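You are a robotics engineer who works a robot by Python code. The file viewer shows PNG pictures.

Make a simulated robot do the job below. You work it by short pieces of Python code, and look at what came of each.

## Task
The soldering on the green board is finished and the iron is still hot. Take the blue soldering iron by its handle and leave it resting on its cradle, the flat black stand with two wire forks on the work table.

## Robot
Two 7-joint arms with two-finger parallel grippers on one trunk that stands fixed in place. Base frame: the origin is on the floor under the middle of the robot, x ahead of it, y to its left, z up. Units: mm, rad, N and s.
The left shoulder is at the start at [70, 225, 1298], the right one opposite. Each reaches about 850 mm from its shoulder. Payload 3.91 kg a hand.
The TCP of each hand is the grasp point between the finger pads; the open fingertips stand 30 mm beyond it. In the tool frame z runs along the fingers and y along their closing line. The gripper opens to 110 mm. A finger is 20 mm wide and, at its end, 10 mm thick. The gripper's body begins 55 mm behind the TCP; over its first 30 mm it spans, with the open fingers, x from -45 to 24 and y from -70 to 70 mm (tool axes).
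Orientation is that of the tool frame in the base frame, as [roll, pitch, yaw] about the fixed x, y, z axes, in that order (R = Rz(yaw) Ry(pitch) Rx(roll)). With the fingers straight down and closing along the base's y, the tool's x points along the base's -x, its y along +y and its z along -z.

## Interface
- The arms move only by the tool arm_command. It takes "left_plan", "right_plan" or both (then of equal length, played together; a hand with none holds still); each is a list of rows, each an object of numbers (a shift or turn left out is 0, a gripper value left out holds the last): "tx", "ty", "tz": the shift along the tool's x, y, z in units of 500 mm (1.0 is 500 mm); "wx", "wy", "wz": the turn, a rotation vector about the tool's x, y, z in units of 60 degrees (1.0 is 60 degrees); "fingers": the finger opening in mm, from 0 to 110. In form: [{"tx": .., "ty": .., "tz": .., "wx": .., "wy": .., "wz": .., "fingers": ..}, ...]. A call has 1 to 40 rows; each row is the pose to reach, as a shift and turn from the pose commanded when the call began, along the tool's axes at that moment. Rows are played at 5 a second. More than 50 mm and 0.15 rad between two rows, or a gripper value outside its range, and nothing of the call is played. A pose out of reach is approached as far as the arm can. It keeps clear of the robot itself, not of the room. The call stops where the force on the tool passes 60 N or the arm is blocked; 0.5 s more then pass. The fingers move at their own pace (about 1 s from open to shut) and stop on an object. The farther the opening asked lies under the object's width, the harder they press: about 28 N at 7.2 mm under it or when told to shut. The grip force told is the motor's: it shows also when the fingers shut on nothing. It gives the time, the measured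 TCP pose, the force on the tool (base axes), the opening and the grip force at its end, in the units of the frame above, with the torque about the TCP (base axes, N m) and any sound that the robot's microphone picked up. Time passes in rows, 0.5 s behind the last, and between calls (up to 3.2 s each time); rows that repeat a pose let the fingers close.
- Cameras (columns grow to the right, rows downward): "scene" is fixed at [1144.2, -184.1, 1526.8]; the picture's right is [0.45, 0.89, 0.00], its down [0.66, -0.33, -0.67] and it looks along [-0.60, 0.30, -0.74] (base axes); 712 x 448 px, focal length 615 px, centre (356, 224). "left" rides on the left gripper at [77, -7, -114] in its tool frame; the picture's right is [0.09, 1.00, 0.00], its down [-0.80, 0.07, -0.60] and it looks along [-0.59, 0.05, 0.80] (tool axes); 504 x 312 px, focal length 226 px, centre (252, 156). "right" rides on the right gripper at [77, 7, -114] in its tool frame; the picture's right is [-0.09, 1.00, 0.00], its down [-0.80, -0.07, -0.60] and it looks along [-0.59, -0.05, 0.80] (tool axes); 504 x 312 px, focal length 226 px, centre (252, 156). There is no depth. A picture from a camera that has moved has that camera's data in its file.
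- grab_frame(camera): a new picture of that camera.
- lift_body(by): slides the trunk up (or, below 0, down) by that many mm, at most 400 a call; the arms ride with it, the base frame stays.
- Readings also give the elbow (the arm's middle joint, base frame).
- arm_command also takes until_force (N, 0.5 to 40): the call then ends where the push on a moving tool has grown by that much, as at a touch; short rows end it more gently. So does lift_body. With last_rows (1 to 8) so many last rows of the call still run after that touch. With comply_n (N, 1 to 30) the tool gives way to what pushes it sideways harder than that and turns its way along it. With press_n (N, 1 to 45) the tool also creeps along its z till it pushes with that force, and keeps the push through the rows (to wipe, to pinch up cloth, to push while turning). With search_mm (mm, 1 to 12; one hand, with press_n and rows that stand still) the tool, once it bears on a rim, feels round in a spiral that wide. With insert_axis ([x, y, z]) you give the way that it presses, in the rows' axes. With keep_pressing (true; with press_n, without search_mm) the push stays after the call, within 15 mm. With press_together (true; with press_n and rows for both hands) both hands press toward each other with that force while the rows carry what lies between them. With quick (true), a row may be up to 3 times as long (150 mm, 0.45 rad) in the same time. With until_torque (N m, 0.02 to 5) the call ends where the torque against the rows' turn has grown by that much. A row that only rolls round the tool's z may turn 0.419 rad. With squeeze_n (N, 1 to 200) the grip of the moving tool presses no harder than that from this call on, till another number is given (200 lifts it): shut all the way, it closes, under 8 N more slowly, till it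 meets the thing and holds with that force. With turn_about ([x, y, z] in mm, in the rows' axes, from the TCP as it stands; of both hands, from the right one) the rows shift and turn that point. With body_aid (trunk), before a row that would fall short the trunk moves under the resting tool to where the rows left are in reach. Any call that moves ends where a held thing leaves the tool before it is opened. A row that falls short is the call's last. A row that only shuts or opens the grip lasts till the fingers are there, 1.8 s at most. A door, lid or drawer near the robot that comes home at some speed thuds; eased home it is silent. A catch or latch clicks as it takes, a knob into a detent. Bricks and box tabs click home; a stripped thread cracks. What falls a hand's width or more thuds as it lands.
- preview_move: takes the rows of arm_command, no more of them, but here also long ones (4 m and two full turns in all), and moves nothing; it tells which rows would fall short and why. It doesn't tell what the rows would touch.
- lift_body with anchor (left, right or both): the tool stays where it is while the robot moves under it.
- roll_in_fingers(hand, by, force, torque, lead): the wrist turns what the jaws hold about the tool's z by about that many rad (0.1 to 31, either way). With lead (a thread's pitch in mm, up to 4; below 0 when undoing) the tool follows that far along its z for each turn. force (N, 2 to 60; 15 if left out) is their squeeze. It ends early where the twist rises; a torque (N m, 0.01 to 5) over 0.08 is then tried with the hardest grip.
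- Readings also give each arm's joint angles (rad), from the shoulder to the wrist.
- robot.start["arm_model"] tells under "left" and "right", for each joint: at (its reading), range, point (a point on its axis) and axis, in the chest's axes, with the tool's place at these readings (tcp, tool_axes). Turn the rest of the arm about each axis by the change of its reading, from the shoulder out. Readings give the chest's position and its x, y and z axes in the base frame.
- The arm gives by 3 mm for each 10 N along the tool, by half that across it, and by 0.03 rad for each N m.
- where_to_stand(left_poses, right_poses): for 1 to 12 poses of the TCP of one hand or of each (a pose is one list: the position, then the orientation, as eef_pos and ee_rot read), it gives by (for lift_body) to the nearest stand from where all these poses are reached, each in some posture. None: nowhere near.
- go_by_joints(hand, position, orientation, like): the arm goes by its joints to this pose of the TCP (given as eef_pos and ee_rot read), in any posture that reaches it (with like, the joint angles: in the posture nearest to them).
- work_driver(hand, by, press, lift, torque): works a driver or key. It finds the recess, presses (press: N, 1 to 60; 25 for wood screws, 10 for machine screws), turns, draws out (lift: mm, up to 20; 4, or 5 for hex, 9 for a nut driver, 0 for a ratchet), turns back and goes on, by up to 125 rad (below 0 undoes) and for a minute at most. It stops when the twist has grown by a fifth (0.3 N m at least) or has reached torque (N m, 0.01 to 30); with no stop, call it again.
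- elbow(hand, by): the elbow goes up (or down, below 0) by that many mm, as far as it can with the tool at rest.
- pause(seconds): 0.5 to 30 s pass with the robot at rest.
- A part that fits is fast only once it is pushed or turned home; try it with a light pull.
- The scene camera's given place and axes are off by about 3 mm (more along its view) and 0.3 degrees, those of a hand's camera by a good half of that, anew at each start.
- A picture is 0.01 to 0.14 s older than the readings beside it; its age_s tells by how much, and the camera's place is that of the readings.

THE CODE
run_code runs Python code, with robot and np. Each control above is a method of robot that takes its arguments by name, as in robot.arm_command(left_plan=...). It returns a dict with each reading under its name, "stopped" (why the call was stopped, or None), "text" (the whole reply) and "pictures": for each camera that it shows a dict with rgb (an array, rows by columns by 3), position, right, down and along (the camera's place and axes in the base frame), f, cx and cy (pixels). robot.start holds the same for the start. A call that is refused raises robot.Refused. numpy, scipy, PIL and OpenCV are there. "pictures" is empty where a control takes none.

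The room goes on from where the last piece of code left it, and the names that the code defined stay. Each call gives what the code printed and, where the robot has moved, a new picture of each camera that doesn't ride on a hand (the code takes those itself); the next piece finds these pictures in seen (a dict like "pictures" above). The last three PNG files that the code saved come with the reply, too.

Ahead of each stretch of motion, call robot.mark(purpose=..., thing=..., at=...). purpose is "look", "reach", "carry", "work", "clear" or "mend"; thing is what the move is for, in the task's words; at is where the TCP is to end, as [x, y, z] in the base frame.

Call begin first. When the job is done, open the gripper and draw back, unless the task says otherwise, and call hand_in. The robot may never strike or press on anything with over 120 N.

Request:
begin()

```text
The code runs in /workdir/runs/start0.
time_s: 0.0
left_eef_pos: [429.4, 435.6, 840.5]
left_ee_rot: [-3.14, -0.001, -3.139]
left_wrist_force: [0.2, -0.5, -0.5]
left_ft_torque: [0.0, -0.03, -0.03]
left_grip_width: 110.0
left_grip_force: 0.0
left_joint angles: [0.068, 0.03, 0.541, 1.655, -0.072, -1.714, -0.469]
left_elbow: [108.0, 245.4, 999.4]
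right_eef_pos: [441.4, -51.8, 838.3]
right_ee_rot: [-3.139, -0.002, -3.141]
right_wrist_force: [-0.2, 0.4, 0.1]
right_ft_torque: [0.0, 0.0, 0.02]
right_grip_width: 110.1
right_grip_force: 0.1
right_joint angles: [0.927, 0.389, -1.333, 1.464, -1.443, -0.586, 2.531]
right_elbow: [299.1, -320.1, 1130.6]
trunk travel left (down, up): [-793.0, 147.0]
chest position: [16.8, 13.1, 1301.6]
chest axes: [[0.9999, 0.0003, -0.0135], [-0.0004, 1.0, -0.0095], [0.0135, 0.0095, 0.9999]]
at 0 s; pictures: scene
```

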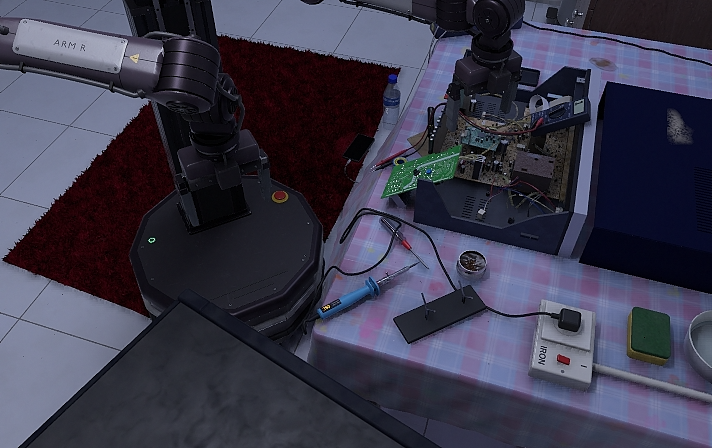

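```python
from PIL import Image
import cv2
print(robot.start.keys())
print(robot.start['arm_model'])
sc=robot.grab_frame(camera='scene')['pictures']['scene']
print({k:v for k,v in sc.items() if k!='rgb'})
def crop(p,box,s,name):
    im=Image.fromarray(p['rgb']).crop(box); im=im.resize((im.width*s,im.height*s),Image.BICUBIC); im.save(name)
crop(sc,(280,190,520,360),5,'sc.png')
r=robot.grab_frame(camera='right')['pictures']['right']
l=robot.grab_frame(camera='left')['pictures']['left']
crop(r,(0,0,504,312),2,'r.png');crop(l,(0,0,504,312),2,'l.png')
print({k:v for k,v in r.items() if k!='rgb'})
```

```text
dict_keys(['stopped', 'text', 'time_s', 'left_eef_pos', 'left_ee_rot', 'left_wrist_force', 'left_ft_torque', 'left_grip_width', 'left_grip_force', 'left_joint angles', 'left_elbow', 'right_eef_pos', 'right_ee_rot', 'right_wrist_force', 'right_ft_torque', 'right_grip_width', 'right_grip_force', 'right_joint angles', 'right_elbow', 'trunk travel left (down, up)', 'chest position', 'chest axes', 'pictures', 'arm_model'])
{'left': {'at': [0.06824, 0.03002, 0.54123, 1.65475, -0.07208, -1.71409, -0.46949], 'range': [[-1.15192, 2.96706], [-0.40143, 2.56563], [-2.56563, 2.56563], [0.03491, 2.51327], [-1.46608, 1.46608], [-2.00713, 2.00713], [-3.00197, 3.00197]], 'point': [[52.5, 142.7, -1.3], [52.5, 212.7, -0.6], [59.8, 216.3, -90.2], [94.0, 234.9, -297.6], [337.3, 381.6, -267.8], [403.2, 415.1, -254.8], [404.6, 416.1, -309.8]], 'axis': [[0.0001, -1.0, -0.0095], [0.9967, -0.0006, 0.0817], [-0.0817, -0.0395, 0.9959], [0.5158, -0.8567, 0.0083], [-0.1529, -0.0825, 0.9848], [0.4537, -0.8912, -0.0042], [-0.0259, -0.0179, 0.9995]], 'slides': [False, False, False, False, False, False, False], 'tcp': [408.1, 418.5, -444.7], 'tool_axes': [[-0.9997, -0.0011, -0.0259], [-0.0016, 0.9998, 0.0179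], [0.0259, 0.0179, -0.9995]]}, 'right': {'at': [0.92677, 0.38956, -1.33326, 1.46433, -1.44339, -0.58643, 2.5309], 'range': [[-1.15192, 2.96706], [-0.40143, 2.56563], [-2.56563, 2.56563], [0.03491, 2.51327], [-1.46608, 1.46608], [-2.00713, 2.00713], [-3.00197, 3.00197]], 'point': [[52.5, -167.2, -4.2], [52.5, -237.2, -4.9], [119.8, -271.0, -54.3], [285.4, -331.6, -169.9], [445.8, -97.5, -202.8], [413.4, -72.5, -265.7], [414.9, -71.6, -320.7]], 'axis': [[0.0001, -1.0, -0.0095], [-0.5895, 0.0076, -0.8077], [0.7473, -0.3745, -0.5489], [0.5008, -0.2255, 0.8357], [0.6966, -0.468, -0.5438], [0.5732, 0.8189, 0.0296], [0.0261, 0.0178, -0.9995]], 'slides': [False, False, False, False, False, False, False], 'tcp': [418.4, -69.2, -455.6], 'tool_axes': [[-0.9997, 0.0004, -0.0261], [-0.0001, 0.9998, 0.0178], [0.0261, 0.0178, -0.9995]]}}
{'position': array([1144.2, -184.1, 1526.8]), 'right': array([0.4514, 0.8923, 0.    ]), 'down': array([ 0.6606, -0.3341, -0.6723]), 'along': array([-0.5999,  0.3034, -0.7403]), 'f': 615.4, 'cx': 356.0, 'cy': 224.0, 'age_s': 0.083}
{'position': array([364.7, -46.6, 953.5]), 'right': array([ 0.0873,  0.9962, -0.0025]), 'down': array([ 0.8016, -0.0688,  0.5938]), 'along': array([ 0.5915, -0.0539, -0.8046]), 'f': 226.0, 'cx': 252.0, 'cy': 156.0, 'age_s': 0.05}
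at 0 s; pictures: sc.png, r.png, l.png
```

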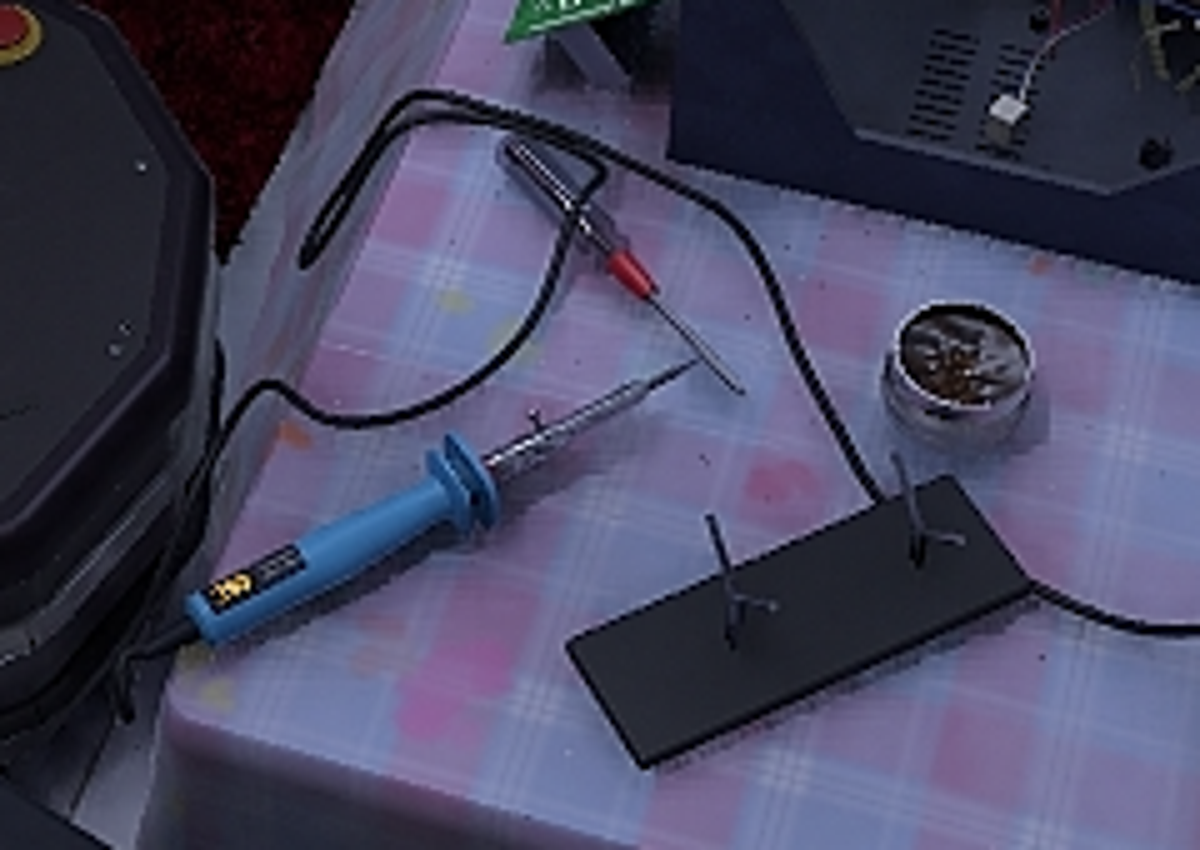

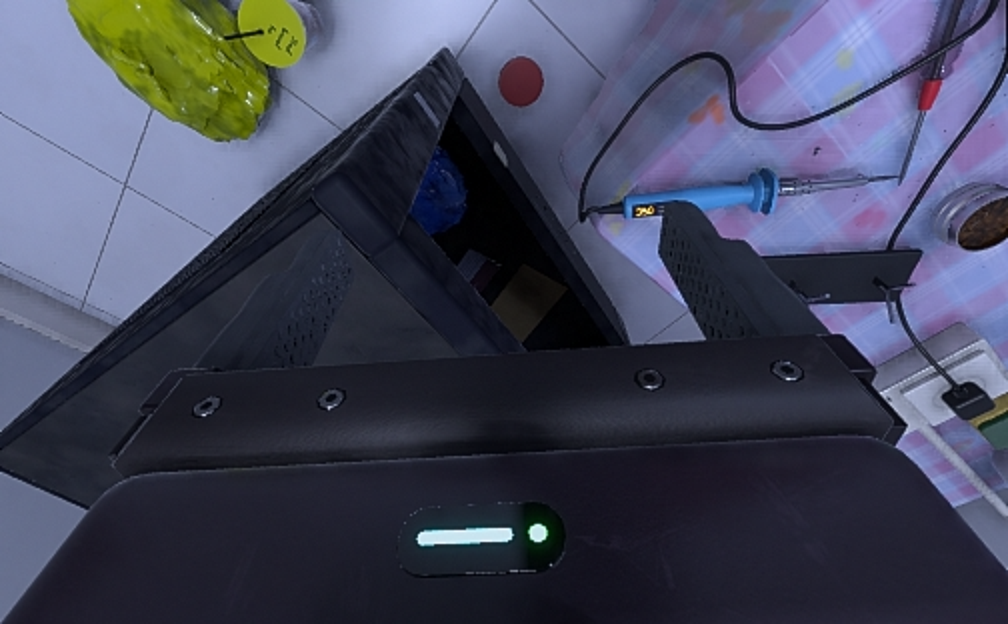

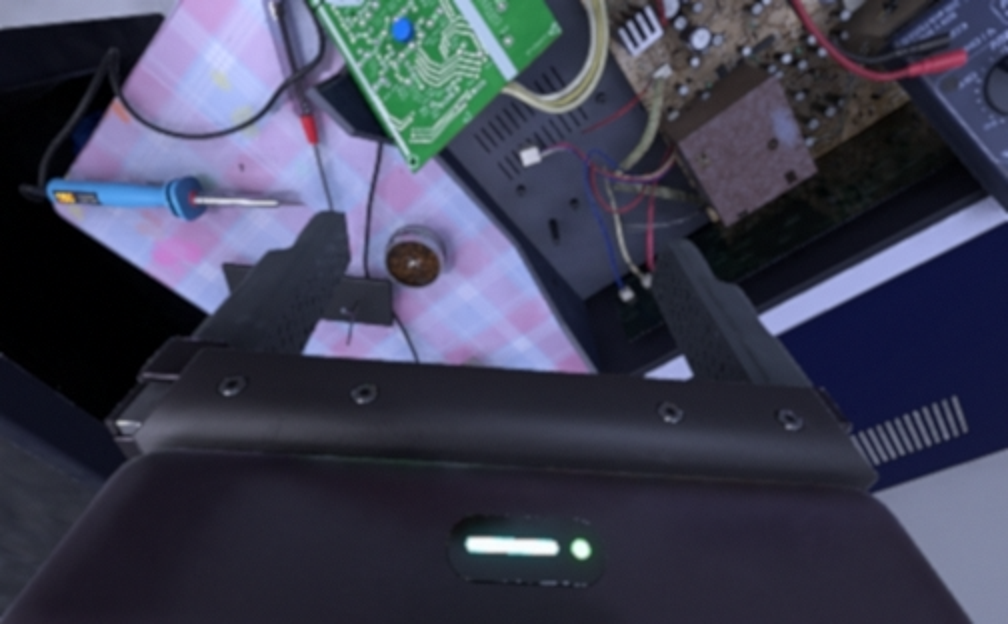

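```python
def grab(cam,n=6):
    ps=[robot.grab_frame(camera=cam)['pictures'][cam] for _ in range(n)]
    p=dict(ps[-1]); p['rgb']=np.mean([q['rgb'].astype(float) for q in ps],0).round().astype(np.uint8); return p
sc=grab('scene');r=grab('right');l=grab('left')
from PIL import ImageDraw
def crop(p,box,s,name,gamma=0.7,step=10,pts=None):
    a=(255*(p['rgb']/255.)**gamma).astype(np.uint8)
    im=Image.fromarray(a).crop(box); im=im.resize((im.width*s,im.height*s),Image.BICUBIC)
    d=ImageDraw.Draw(im)
    for x in range((box[0]//step+1)*step,box[2],step):
        X=(x-box[0])*s; d.line([(X,0),(X,8)],fill='yellow'); d.text((X-8,10),str(x),fill='yellow')
    for y in range((box[1]//step+1)*step,box[3],step):
        Y=(y-box[1])*s; d.line([(0,Y),(8,Y)],fill='yellow'); d.text((10,Y-5),str(y),fill='yellow')
    if pts is not None:
        for P in pts:
            u,v=proj(p,P); X=(u-box[0])*s;Y=(v-box[1])*s
            d.ellipse([X-2,Y-2,X+2,Y+2],fill='lime')
    im.save(name)
def ray(p,u,v):
    d=p['along']+p['right']*(u-p['cx'])/p['f']+p['down']*(v-p['cy'])/p['f']; return np.array(p['position']),d/np.linalg.norm(d)
def proj(p,P):
    q=np.array(P)-p['position']; z=q@p['along']; return p['cx']+p['f']*(q@p['right'])/z,p['cy']+p['f']*(q@p['down'])/z
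def tri(*obs):
    A=np.zeros((3,3));b=np.zeros(3)
    for p,u,v in obs:
        o,d=ray(p,u,v);M=np.eye(3)-np.outer(d,d);A+=M;b+=M@o
    X=np.linalg.solve(A,b)
    return X.round(1),[np.round(np.array(proj(p,X))-(u,v),1).tolist() for p,u,v in obs]
def onz(p,u,v,z):
    o,d=ray(p,u,v);return (o+d*(z-o[2])/d[2]).round(1)
crop(sc,(300,240,500,350),7,'sc.png')
crop(r,(280,60,480,180),7,'r.png')
crop(l,(0,60,220,190),6,'l.png')
```

```text
at 0 s; pictures: sc.png, r.png, l.png
```

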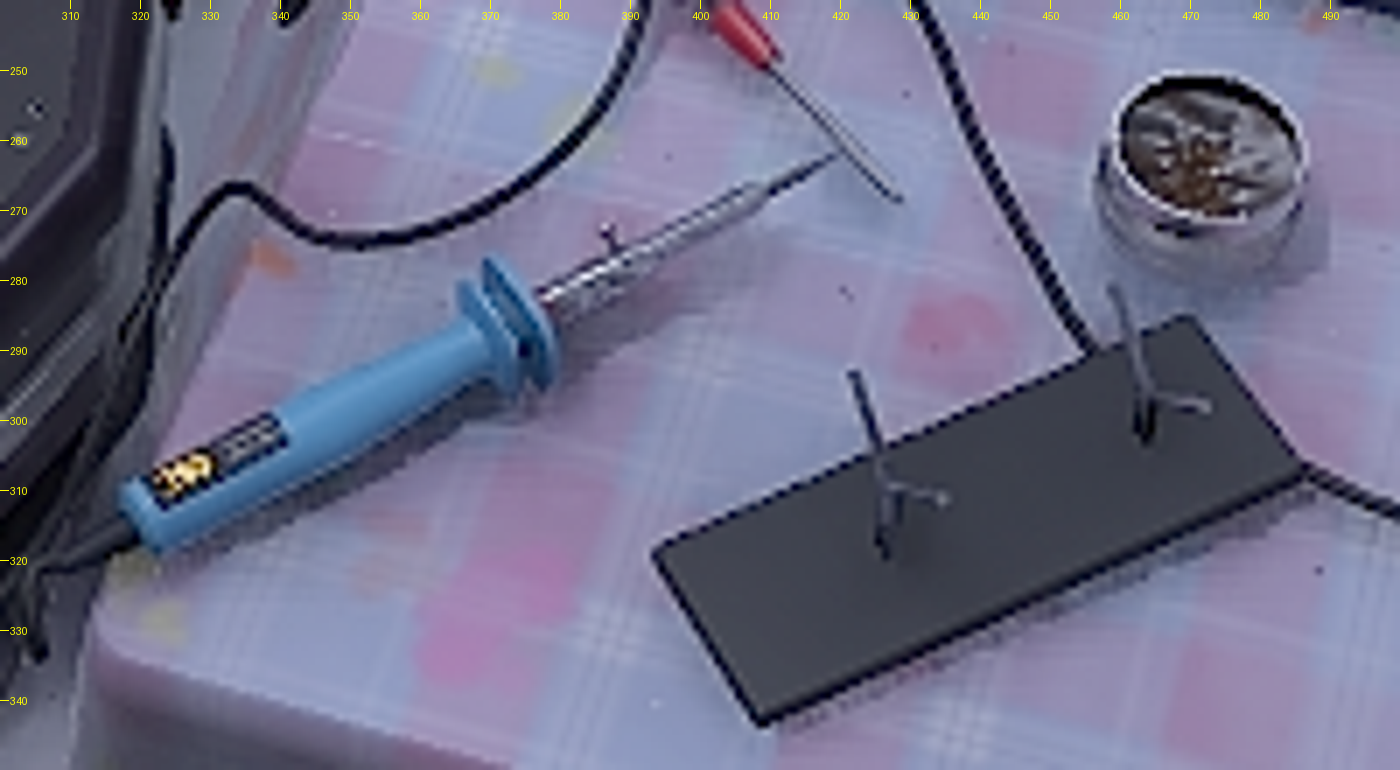

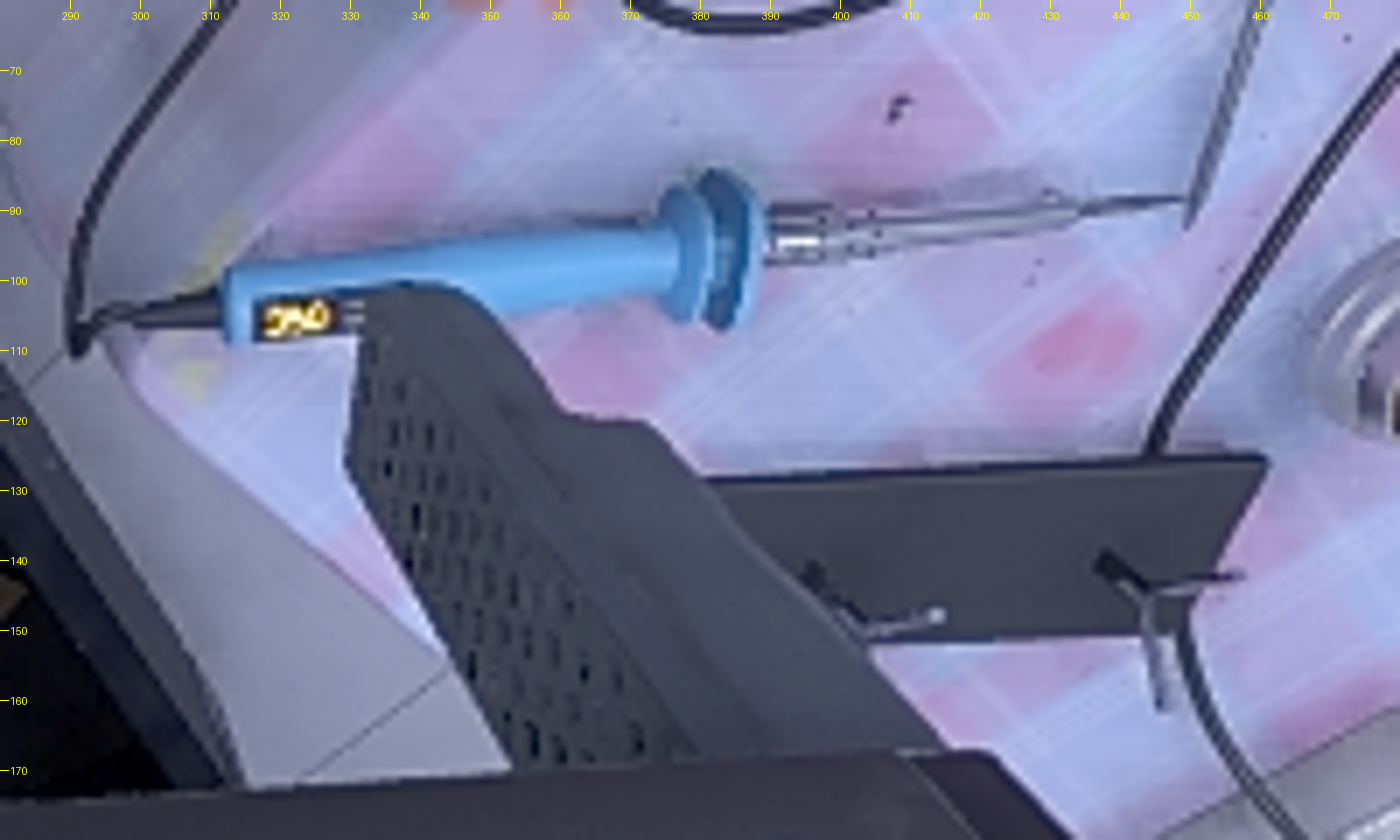

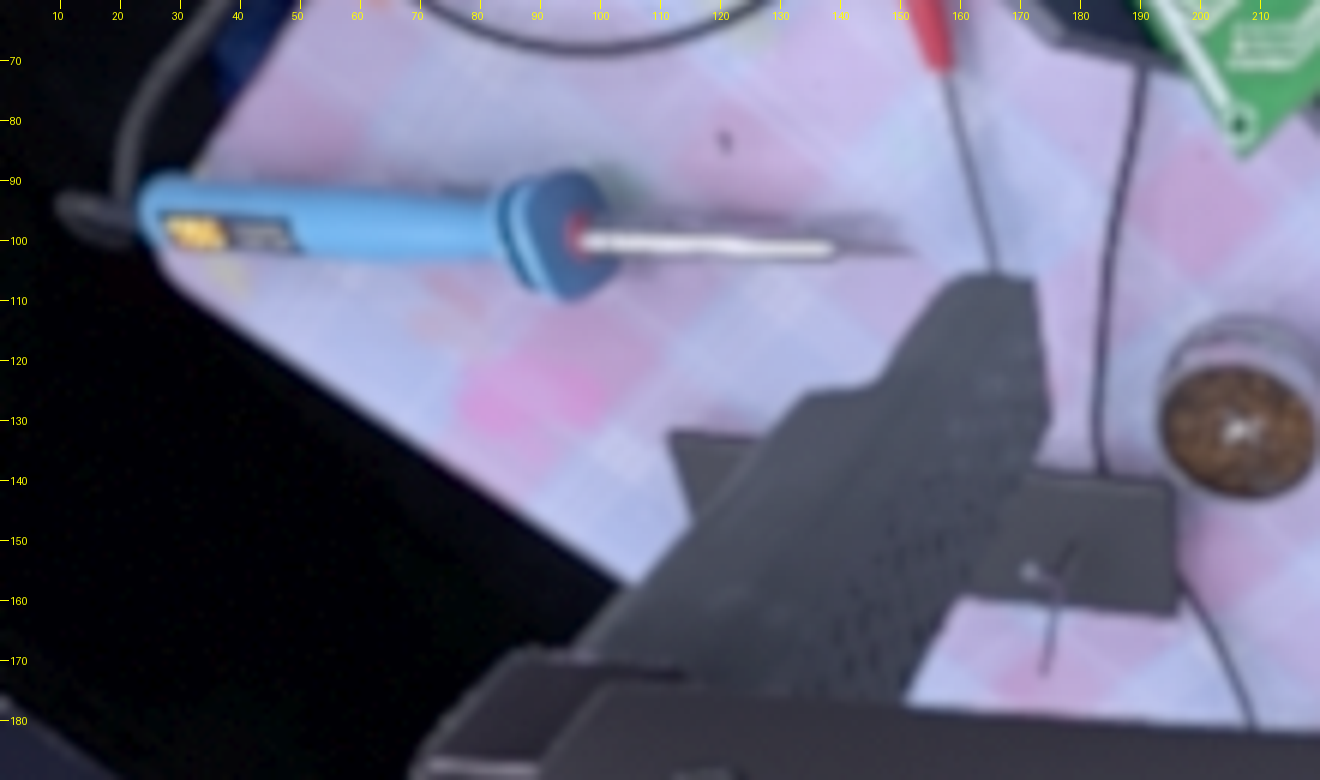

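```python
S=lambda x,y:(sc,300+x/7,240+y/7)
Rr=lambda x,y:(r,280+x/7,60+y/7)
L=lambda x,y:(l,x/6,60+y/6)
pts={
'tip':[S(838,155),Rr(1190,199),L(915,252)],
'sleeve end':[S(766,194),Rr(1078,209),L(835,249)],
'display':[S(184,477),Rr(295,319),L(196,234)],
'handle back':[S(135,518),Rr(226,306),L(150,207)],
'shaft base':[S(535,312),Rr(755,237),L(578,238)],
'speck':[S(610,235),Rr(897,108),L(726,141)],
'pinkspot':[S(955,330),Rr(1082,346)],
'plate far -x':[S(1189,313),Rr(1267,456),L(1173,479)],
'plate far +x':[S(1305,466),L(1179,616)],
'plate near -x':[S(653,551),L(668,430)],
'f2 base':[S(1145,440),Rr(1104,563),L(1075,541)],
'f2 v':[S(1147,396),Rr(1147,591),L(1056,583)],
'f2 -x':[S(1114,287),Rr(1240,576),L(1030,571)],
'f2 +x':[S(1206,407),Rr(1163,708),L(1044,674)],
'f1 base':[S(884,553),Rr(812,572)],
'f1 v':[S(888,487),Rr(868,634)],
'f1 -x':[S(853,373),Rr(937,615)],
'driver tip':[S(900,201),Rr(1187,228)],
'driver red':[S(768,62),L(941,70)],
}
T={}
for k,v in pts.items():
    T[k],e=tri(*v);print(k,T[k],e)
```

```text
tip [525.8 268.9 583. ] [[0.1, -0.1], [-0.3, -0.0], [-0.0, 0.1]]
sleeve end [527.4 245.  581. ] [[0.1, -0.1], [-0.3, 0.3], [-0.0, -0.2]]
display [539.9  60.5 580.5] [[0.2, -0.1], [-0.3, 0.2], [-0.0, -0.1]]
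handle back [538.3  44.7 571.9] [[-0.7, -0.8], [-0.5, -0.0], [1.6, 0.9]]
shaft base [530.9 170.3 577.9] [[0.2, -0.8], [-1.3, 1.3], [0.5, -0.8]]
speck [506.4 208.5 558.9] [[0.4, 0.0], [-0.2, -0.0], [-0.4, -0.2]]
pinkspot [576.8 279.  556.9] [[0.2, -0.3], [-0.5, 0.0]]
plate far -x [608.2 334.5 567.4] [[0.4, 0.2], [0.2, -0.5], [-0.5, 0.2]]
plate far +x [665.2 333.6 568.6] [[0.6, 0.0], [-0.5, -0.3]]
plate near -x [606.5 166.3 562.3] [[0.4, 0.1], [-0.4, -0.2]]
f2 base [637.9 300.  569. ] [[0.4, -0.4], [-0.8, -1.0], [-0.1, 0.9]]
f2 v [637.3 298.6 589.3] [[0.7, -0.4], [-0.7, 0.4], [-0.3, -0.6]]
f2 -x [616.5 298.5 612.1] [[0.7, -0.3], [-0.6, -0.0], [-0.5, -0.3]]
f2 +x [659.7 298.  611.6] [[0.5, -0.1], [-0.2, -0.0], [-0.4, -0.2]]
f1 base [636.8 219.  568.4] [[0.4, -0.5], [-0.8, -0.0]]
f1 v [636.4 217.6 599.8] [[0.6, -0.7], [-1.1, -0.0]]
f1 -x [614.7 217.3 622.2] [[0.3, -0.3], [-0.6, -0.0]]
driver tip [539.2 282.4 569.9] [[0.1, -0.1], [-0.4, 0.1]]
driver red [477.  277.2 566.2] [[0.6, 0.2], [-0.7, -0.5]]
at 0 s; pictures: none, as the robot has not moved
```

```python
sc=grab('scene',16)
crop(sc,(385,272,495,350),12,'sc.png',gamma=0.55,step=5)
crop(sc,(250,190,450,360),6,'sc2.png',gamma=0.45)
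crop(r,(0,0,504,230),3,'r.png',gamma=0.6,step=20)
print('cabinet corner',tri((sc,187,291),(r,158,97)))
```

```text
cabinet corner (array([ 464.1, -167. ,  683.1]), [[-4.0, -0.4], [5.6, 1.0]])
at 0 s; pictures: sc.png, sc2.png, r.png
```

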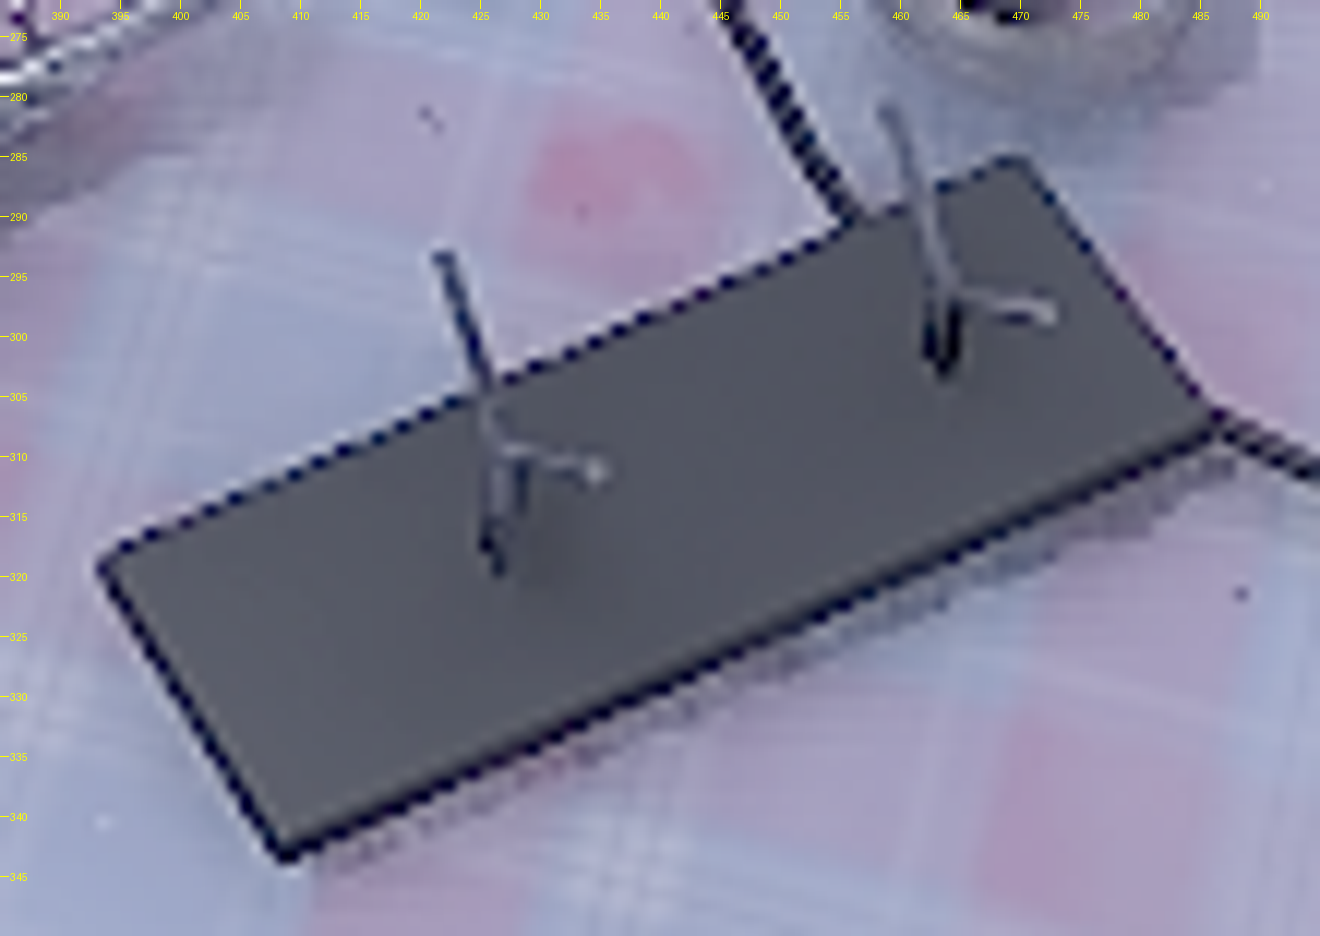

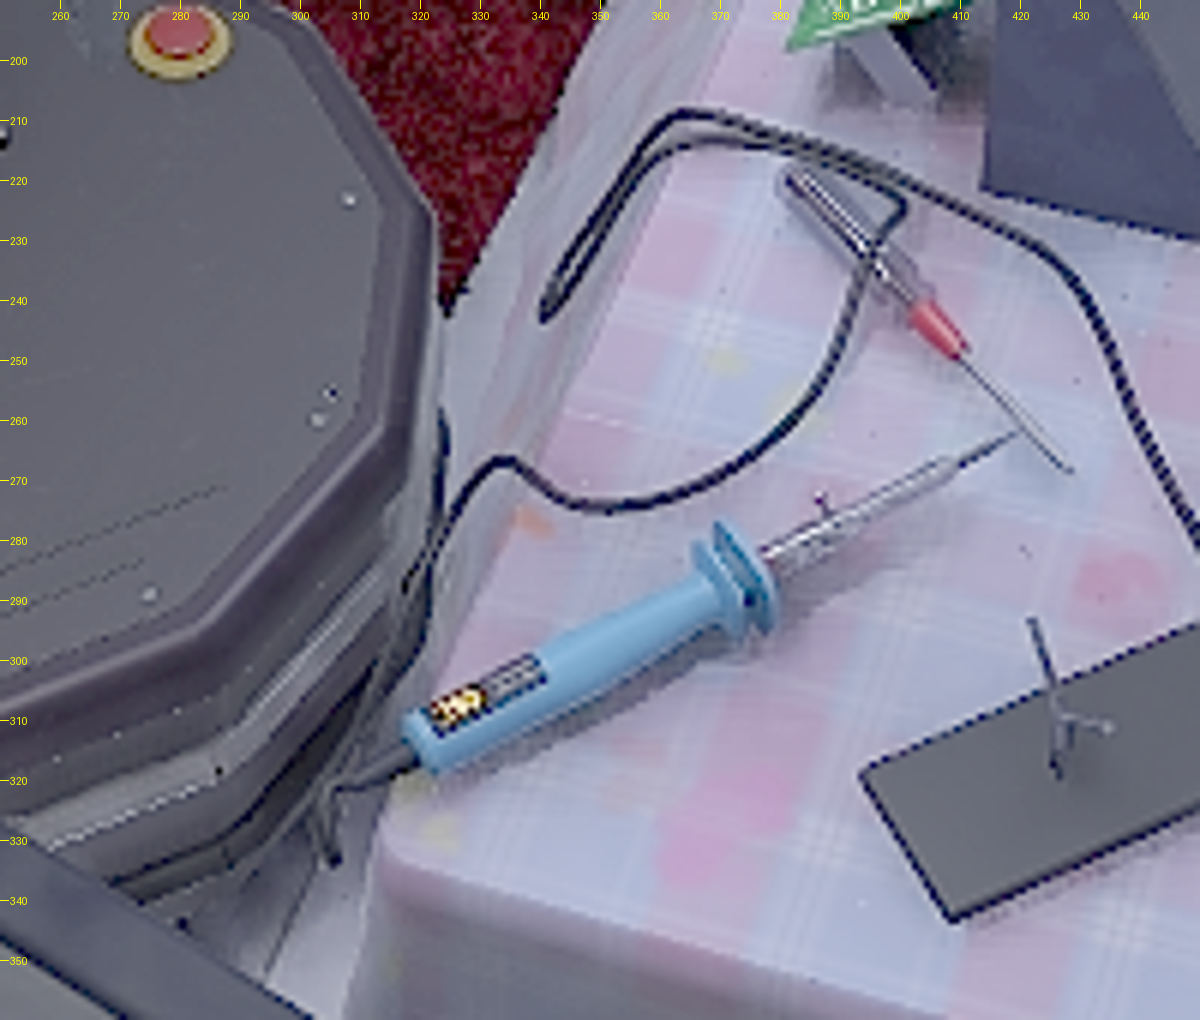

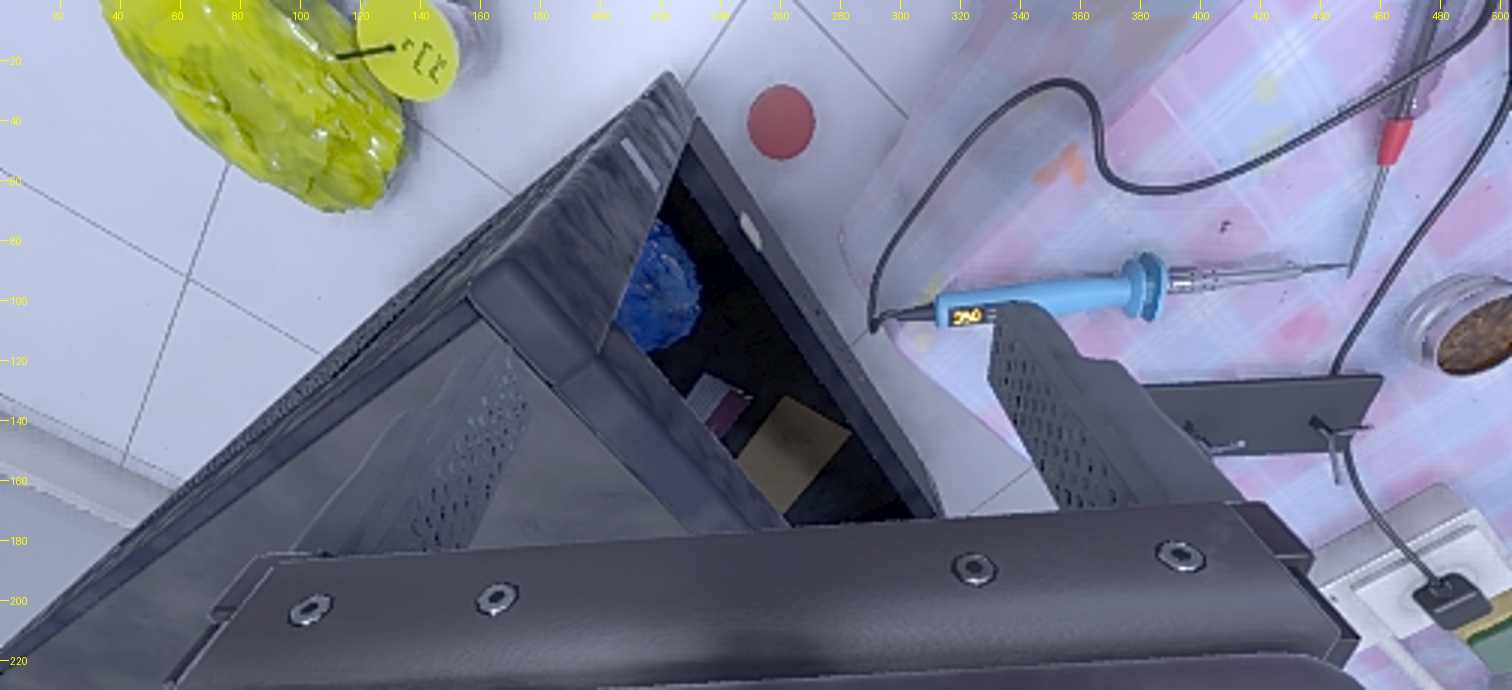

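```python
crop(sc,(0,0,712,448),2,'a.png',gamma=0.55,step=20)
crop(sc,(360,20,640,290),4,'b.png',gamma=0.55,step=20)
crop(l,(0,0,504,230),3,'c.png',gamma=0.6,step=20)
```

```text
at 0 s; pictures: a.png, b.png, c.png
```

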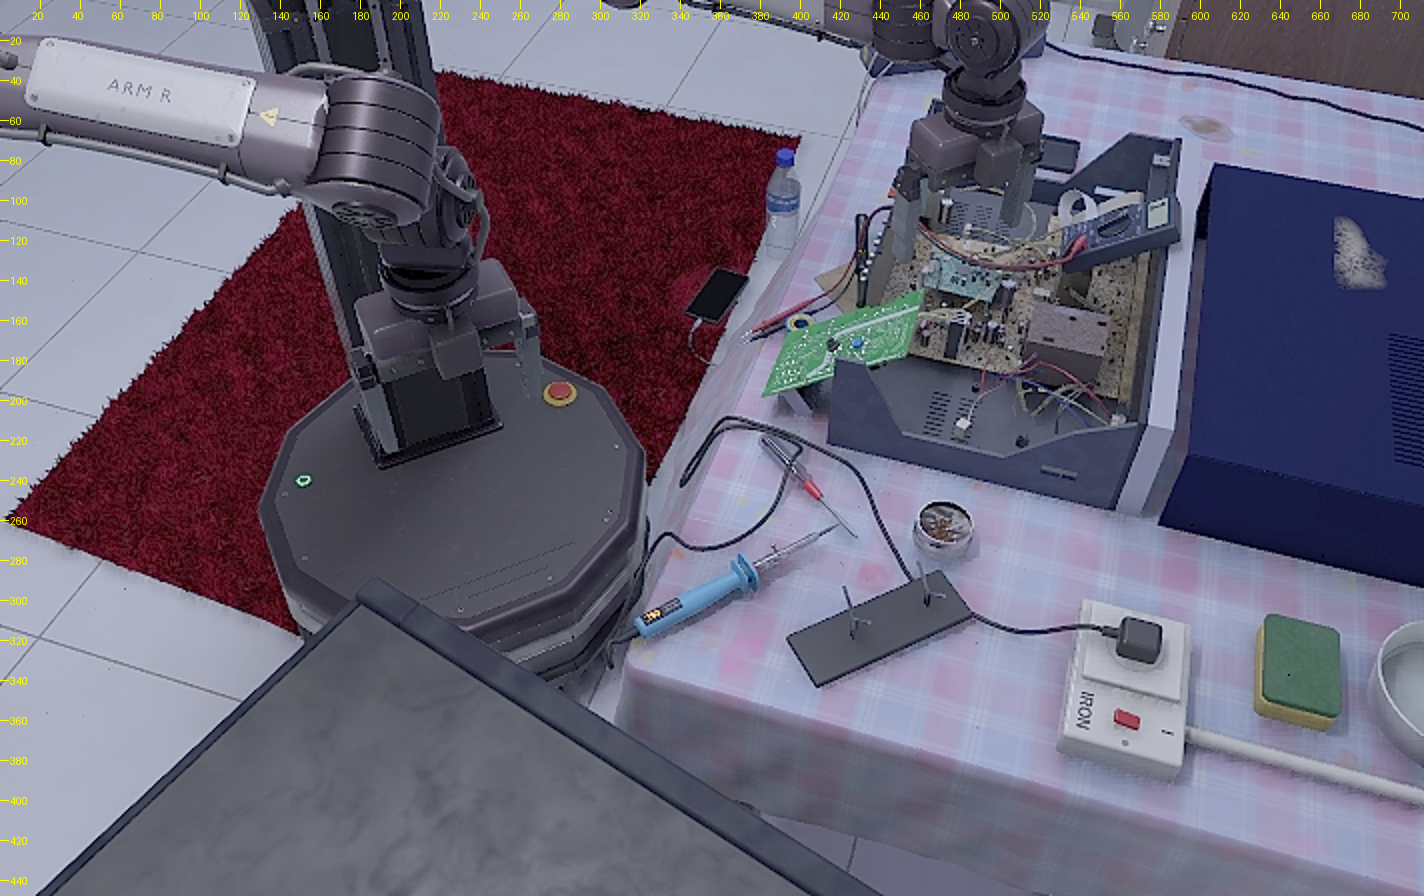

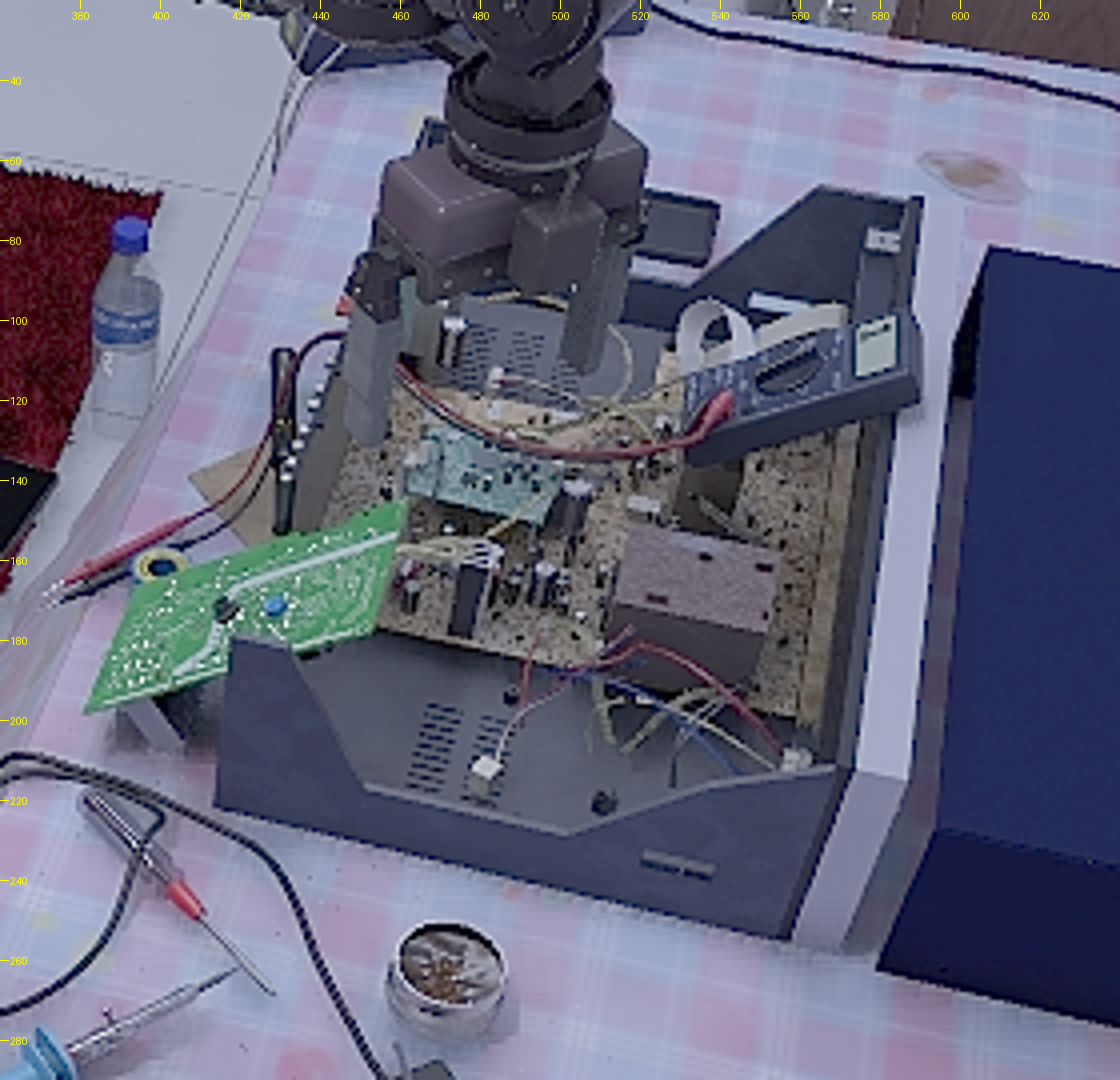

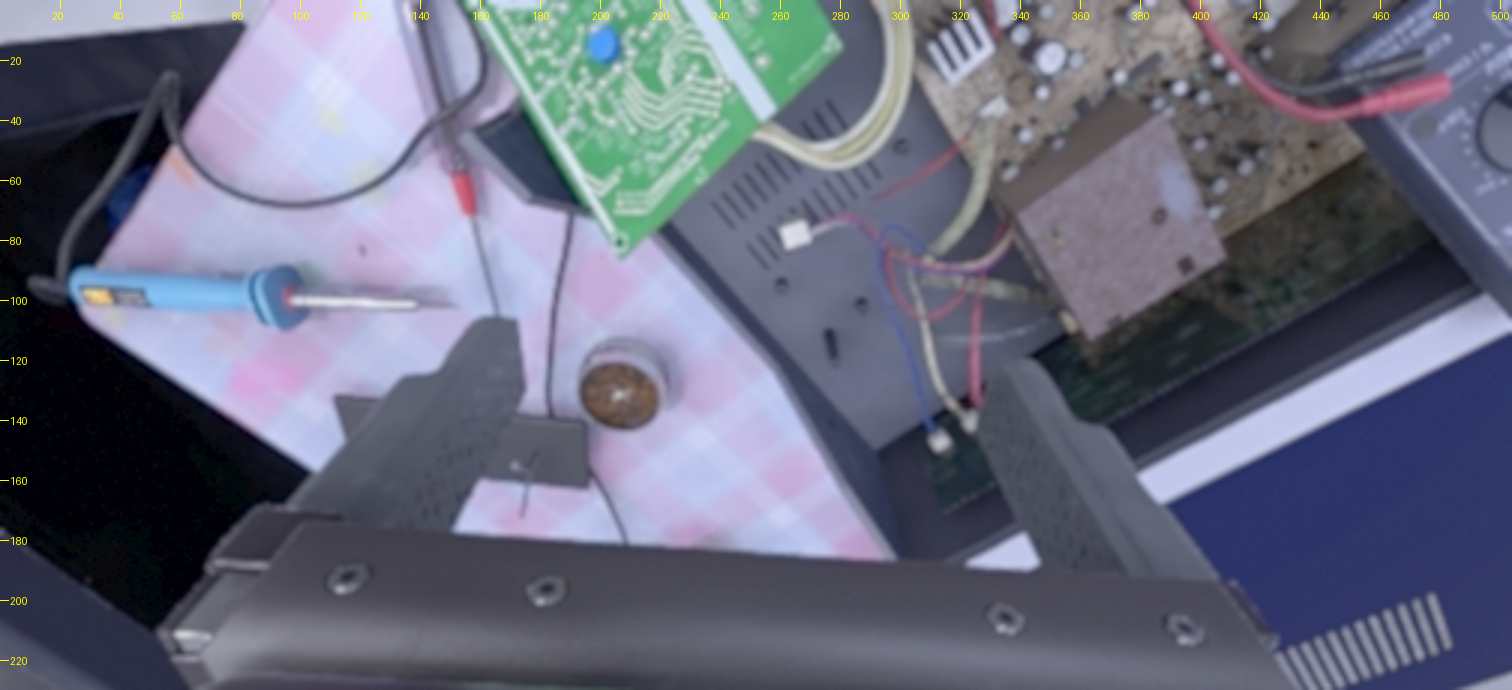

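```python
print('kink',tri((sc,250+903/6,190+207/6),(l,484/3,75/3)))
print('kink z',onz(sc,250+903/6,190+207/6,562),onz(sc,250+903/6,190+207/6,575))
print('cord edge',tri((sc,250+503/6,190+461/6),(r,1075/3,84/3),(l,170/3,76/3)))
print('cord low',tri((sc,250+335/6,190+862/6),(r,874/3,329/3)))
print('relief end',tri((sc,250+335/6,190+790/6),(r,895/3,315/3),(l,35/3,285/3)))
print('tin top',tri((sc,472.8,260.6),(l,206.3,131.6)))
print('green corner',tri((sc,360+372/4,20+632/4),(l,843/3,46/3)),tri((sc,360+86/4,20+712/4),(l,622/3,258/3)),tri((sc,360+372/4,20+632/4),(l,622/3,258/3)))
for n,(u,v) in {'box corner':(414,221),'box corner2':(557,255),'strip':(541,305),'strip2':(529,374)}.items(): print(n,onz(sc,u,v,558))
for z in (562,566):
  for n,(x,y) in {'c1':(96,566),'c2':(1018,154),'c3':(1217,418),'c4':(284,850)}.items(): print(n,onz(sc,385+x/12,272+y/12,z))
tip=np.array([525.8,268.9,583.]); back=np.array([539.5,44,570.])
ax=(tip-back)/np.linalg.norm(tip-back)
def rect(p,back,ax,srange=(-40,240),w=30,k=5):
    ss=np.arange(srange[0],srange[1],1/k); ww=np.arange(-w,w,1/k)
    n=np.cross(ax,back-p['position']); n/=np.linalg.norm(n)
    P=back+ss[None,:,None]*ax+ww[:,None,None]*n
    q=P-p['position']; z=q@p['along']
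    u=p['cx']+p['f']*(q@p['right'])/z-0.5; v=p['cy']+p['f']*(q@p['down'])/z-0.5
    a=cv2.remap(p['rgb'],u.astype('f'),v.astype('f'),cv2.INTER_CUBIC)
    im=Image.fromarray((255*(a/255.)**0.65).astype(np.uint8)); d=ImageDraw.Draw(im)
    for s in range(srange[0],srange[1],10):
        X=(s-srange[0])*k; d.line([(X,0),(X,8)],fill='yellow'); d.text((X-6,10),str(s),fill='yellow')
        for y in (-10,0,10): d.ellipse([X-1,(w+y)*k-1,X+1,(w+y)*k+1],fill='red')
    return np.array(im)
Image.fromarray(np.vstack([rect(p,back,ax) for p in (sc,r,l)])).save('rect.png')
pi=np.pi
for name,poses in {'same':[[535,125,590,pi,0,pi/2],[637,250,625,pi,0,pi/2]],'flip':[[535,125,590,pi,0,pi/2],[637,275,620,pi,0,-pi/2]]}.items():
    print(name,robot.where_to_stand(left_poses=poses)['text'])
    print(name,robot.where_to_stand(right_poses=poses)['text'])
```

```text
kink (array([407.6, 294.4, 563.3]), [[0.2, 0.1], [-0.3, -0.3]])
kink z [406.2 294.7 562. ] [416.1 288.2 575. ]
cord edge (array([428.8, 121.6, 540.4]), [[-2.5, 0.6], [2.6, -0.6], [1.7, 1.5]])
cord low (array([556.1,  10.5, 552.2]), [[0.3, -0.1], [-0.4, 0.0]])
relief end (array([541. ,  18.5, 569.5]), [[0.4, -1.2], [-1.6, 0.7], [1.4, -0.0]])
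tin top (array([573.3, 361.2, 588.4]), [[0.3, 0.0], [-0.3, -0.2]])
green corner (array([370.6, 459. , 597.4]), [[5.6, -0.2], [-6.9, -6.5]]) (array([428.5, 314.7, 652.3]), [[35.7, 0.2], [-50.5, -31.7]]) (array([447.3, 382.9, 694.2]), [[0.6, 0.1], [-0.9, -0.7]])
box corner [407.3 327.4 558. ]
box corner2 [619.6 539.2 558. ]
strip [703.2 432.7 558. ]
strip2 [809.9 322.5 558. ]
c1 [606.4 164.9 562. ]
c2 [604.7 336.6 562. ]
c3 [661.9 335.6 562. ]
c4 [663.3 165.5 562. ]
c1 [608.6 163.4 566. ]
c2 [607.  334.5 566. ]
c3 [663.9 333.5 566. ]
c4 [665.3 164.  566. ]
same by: -400.0
same by: None
flip by: -400.0
flip by: None
at 0 s; pictures: scene, rect.png
```

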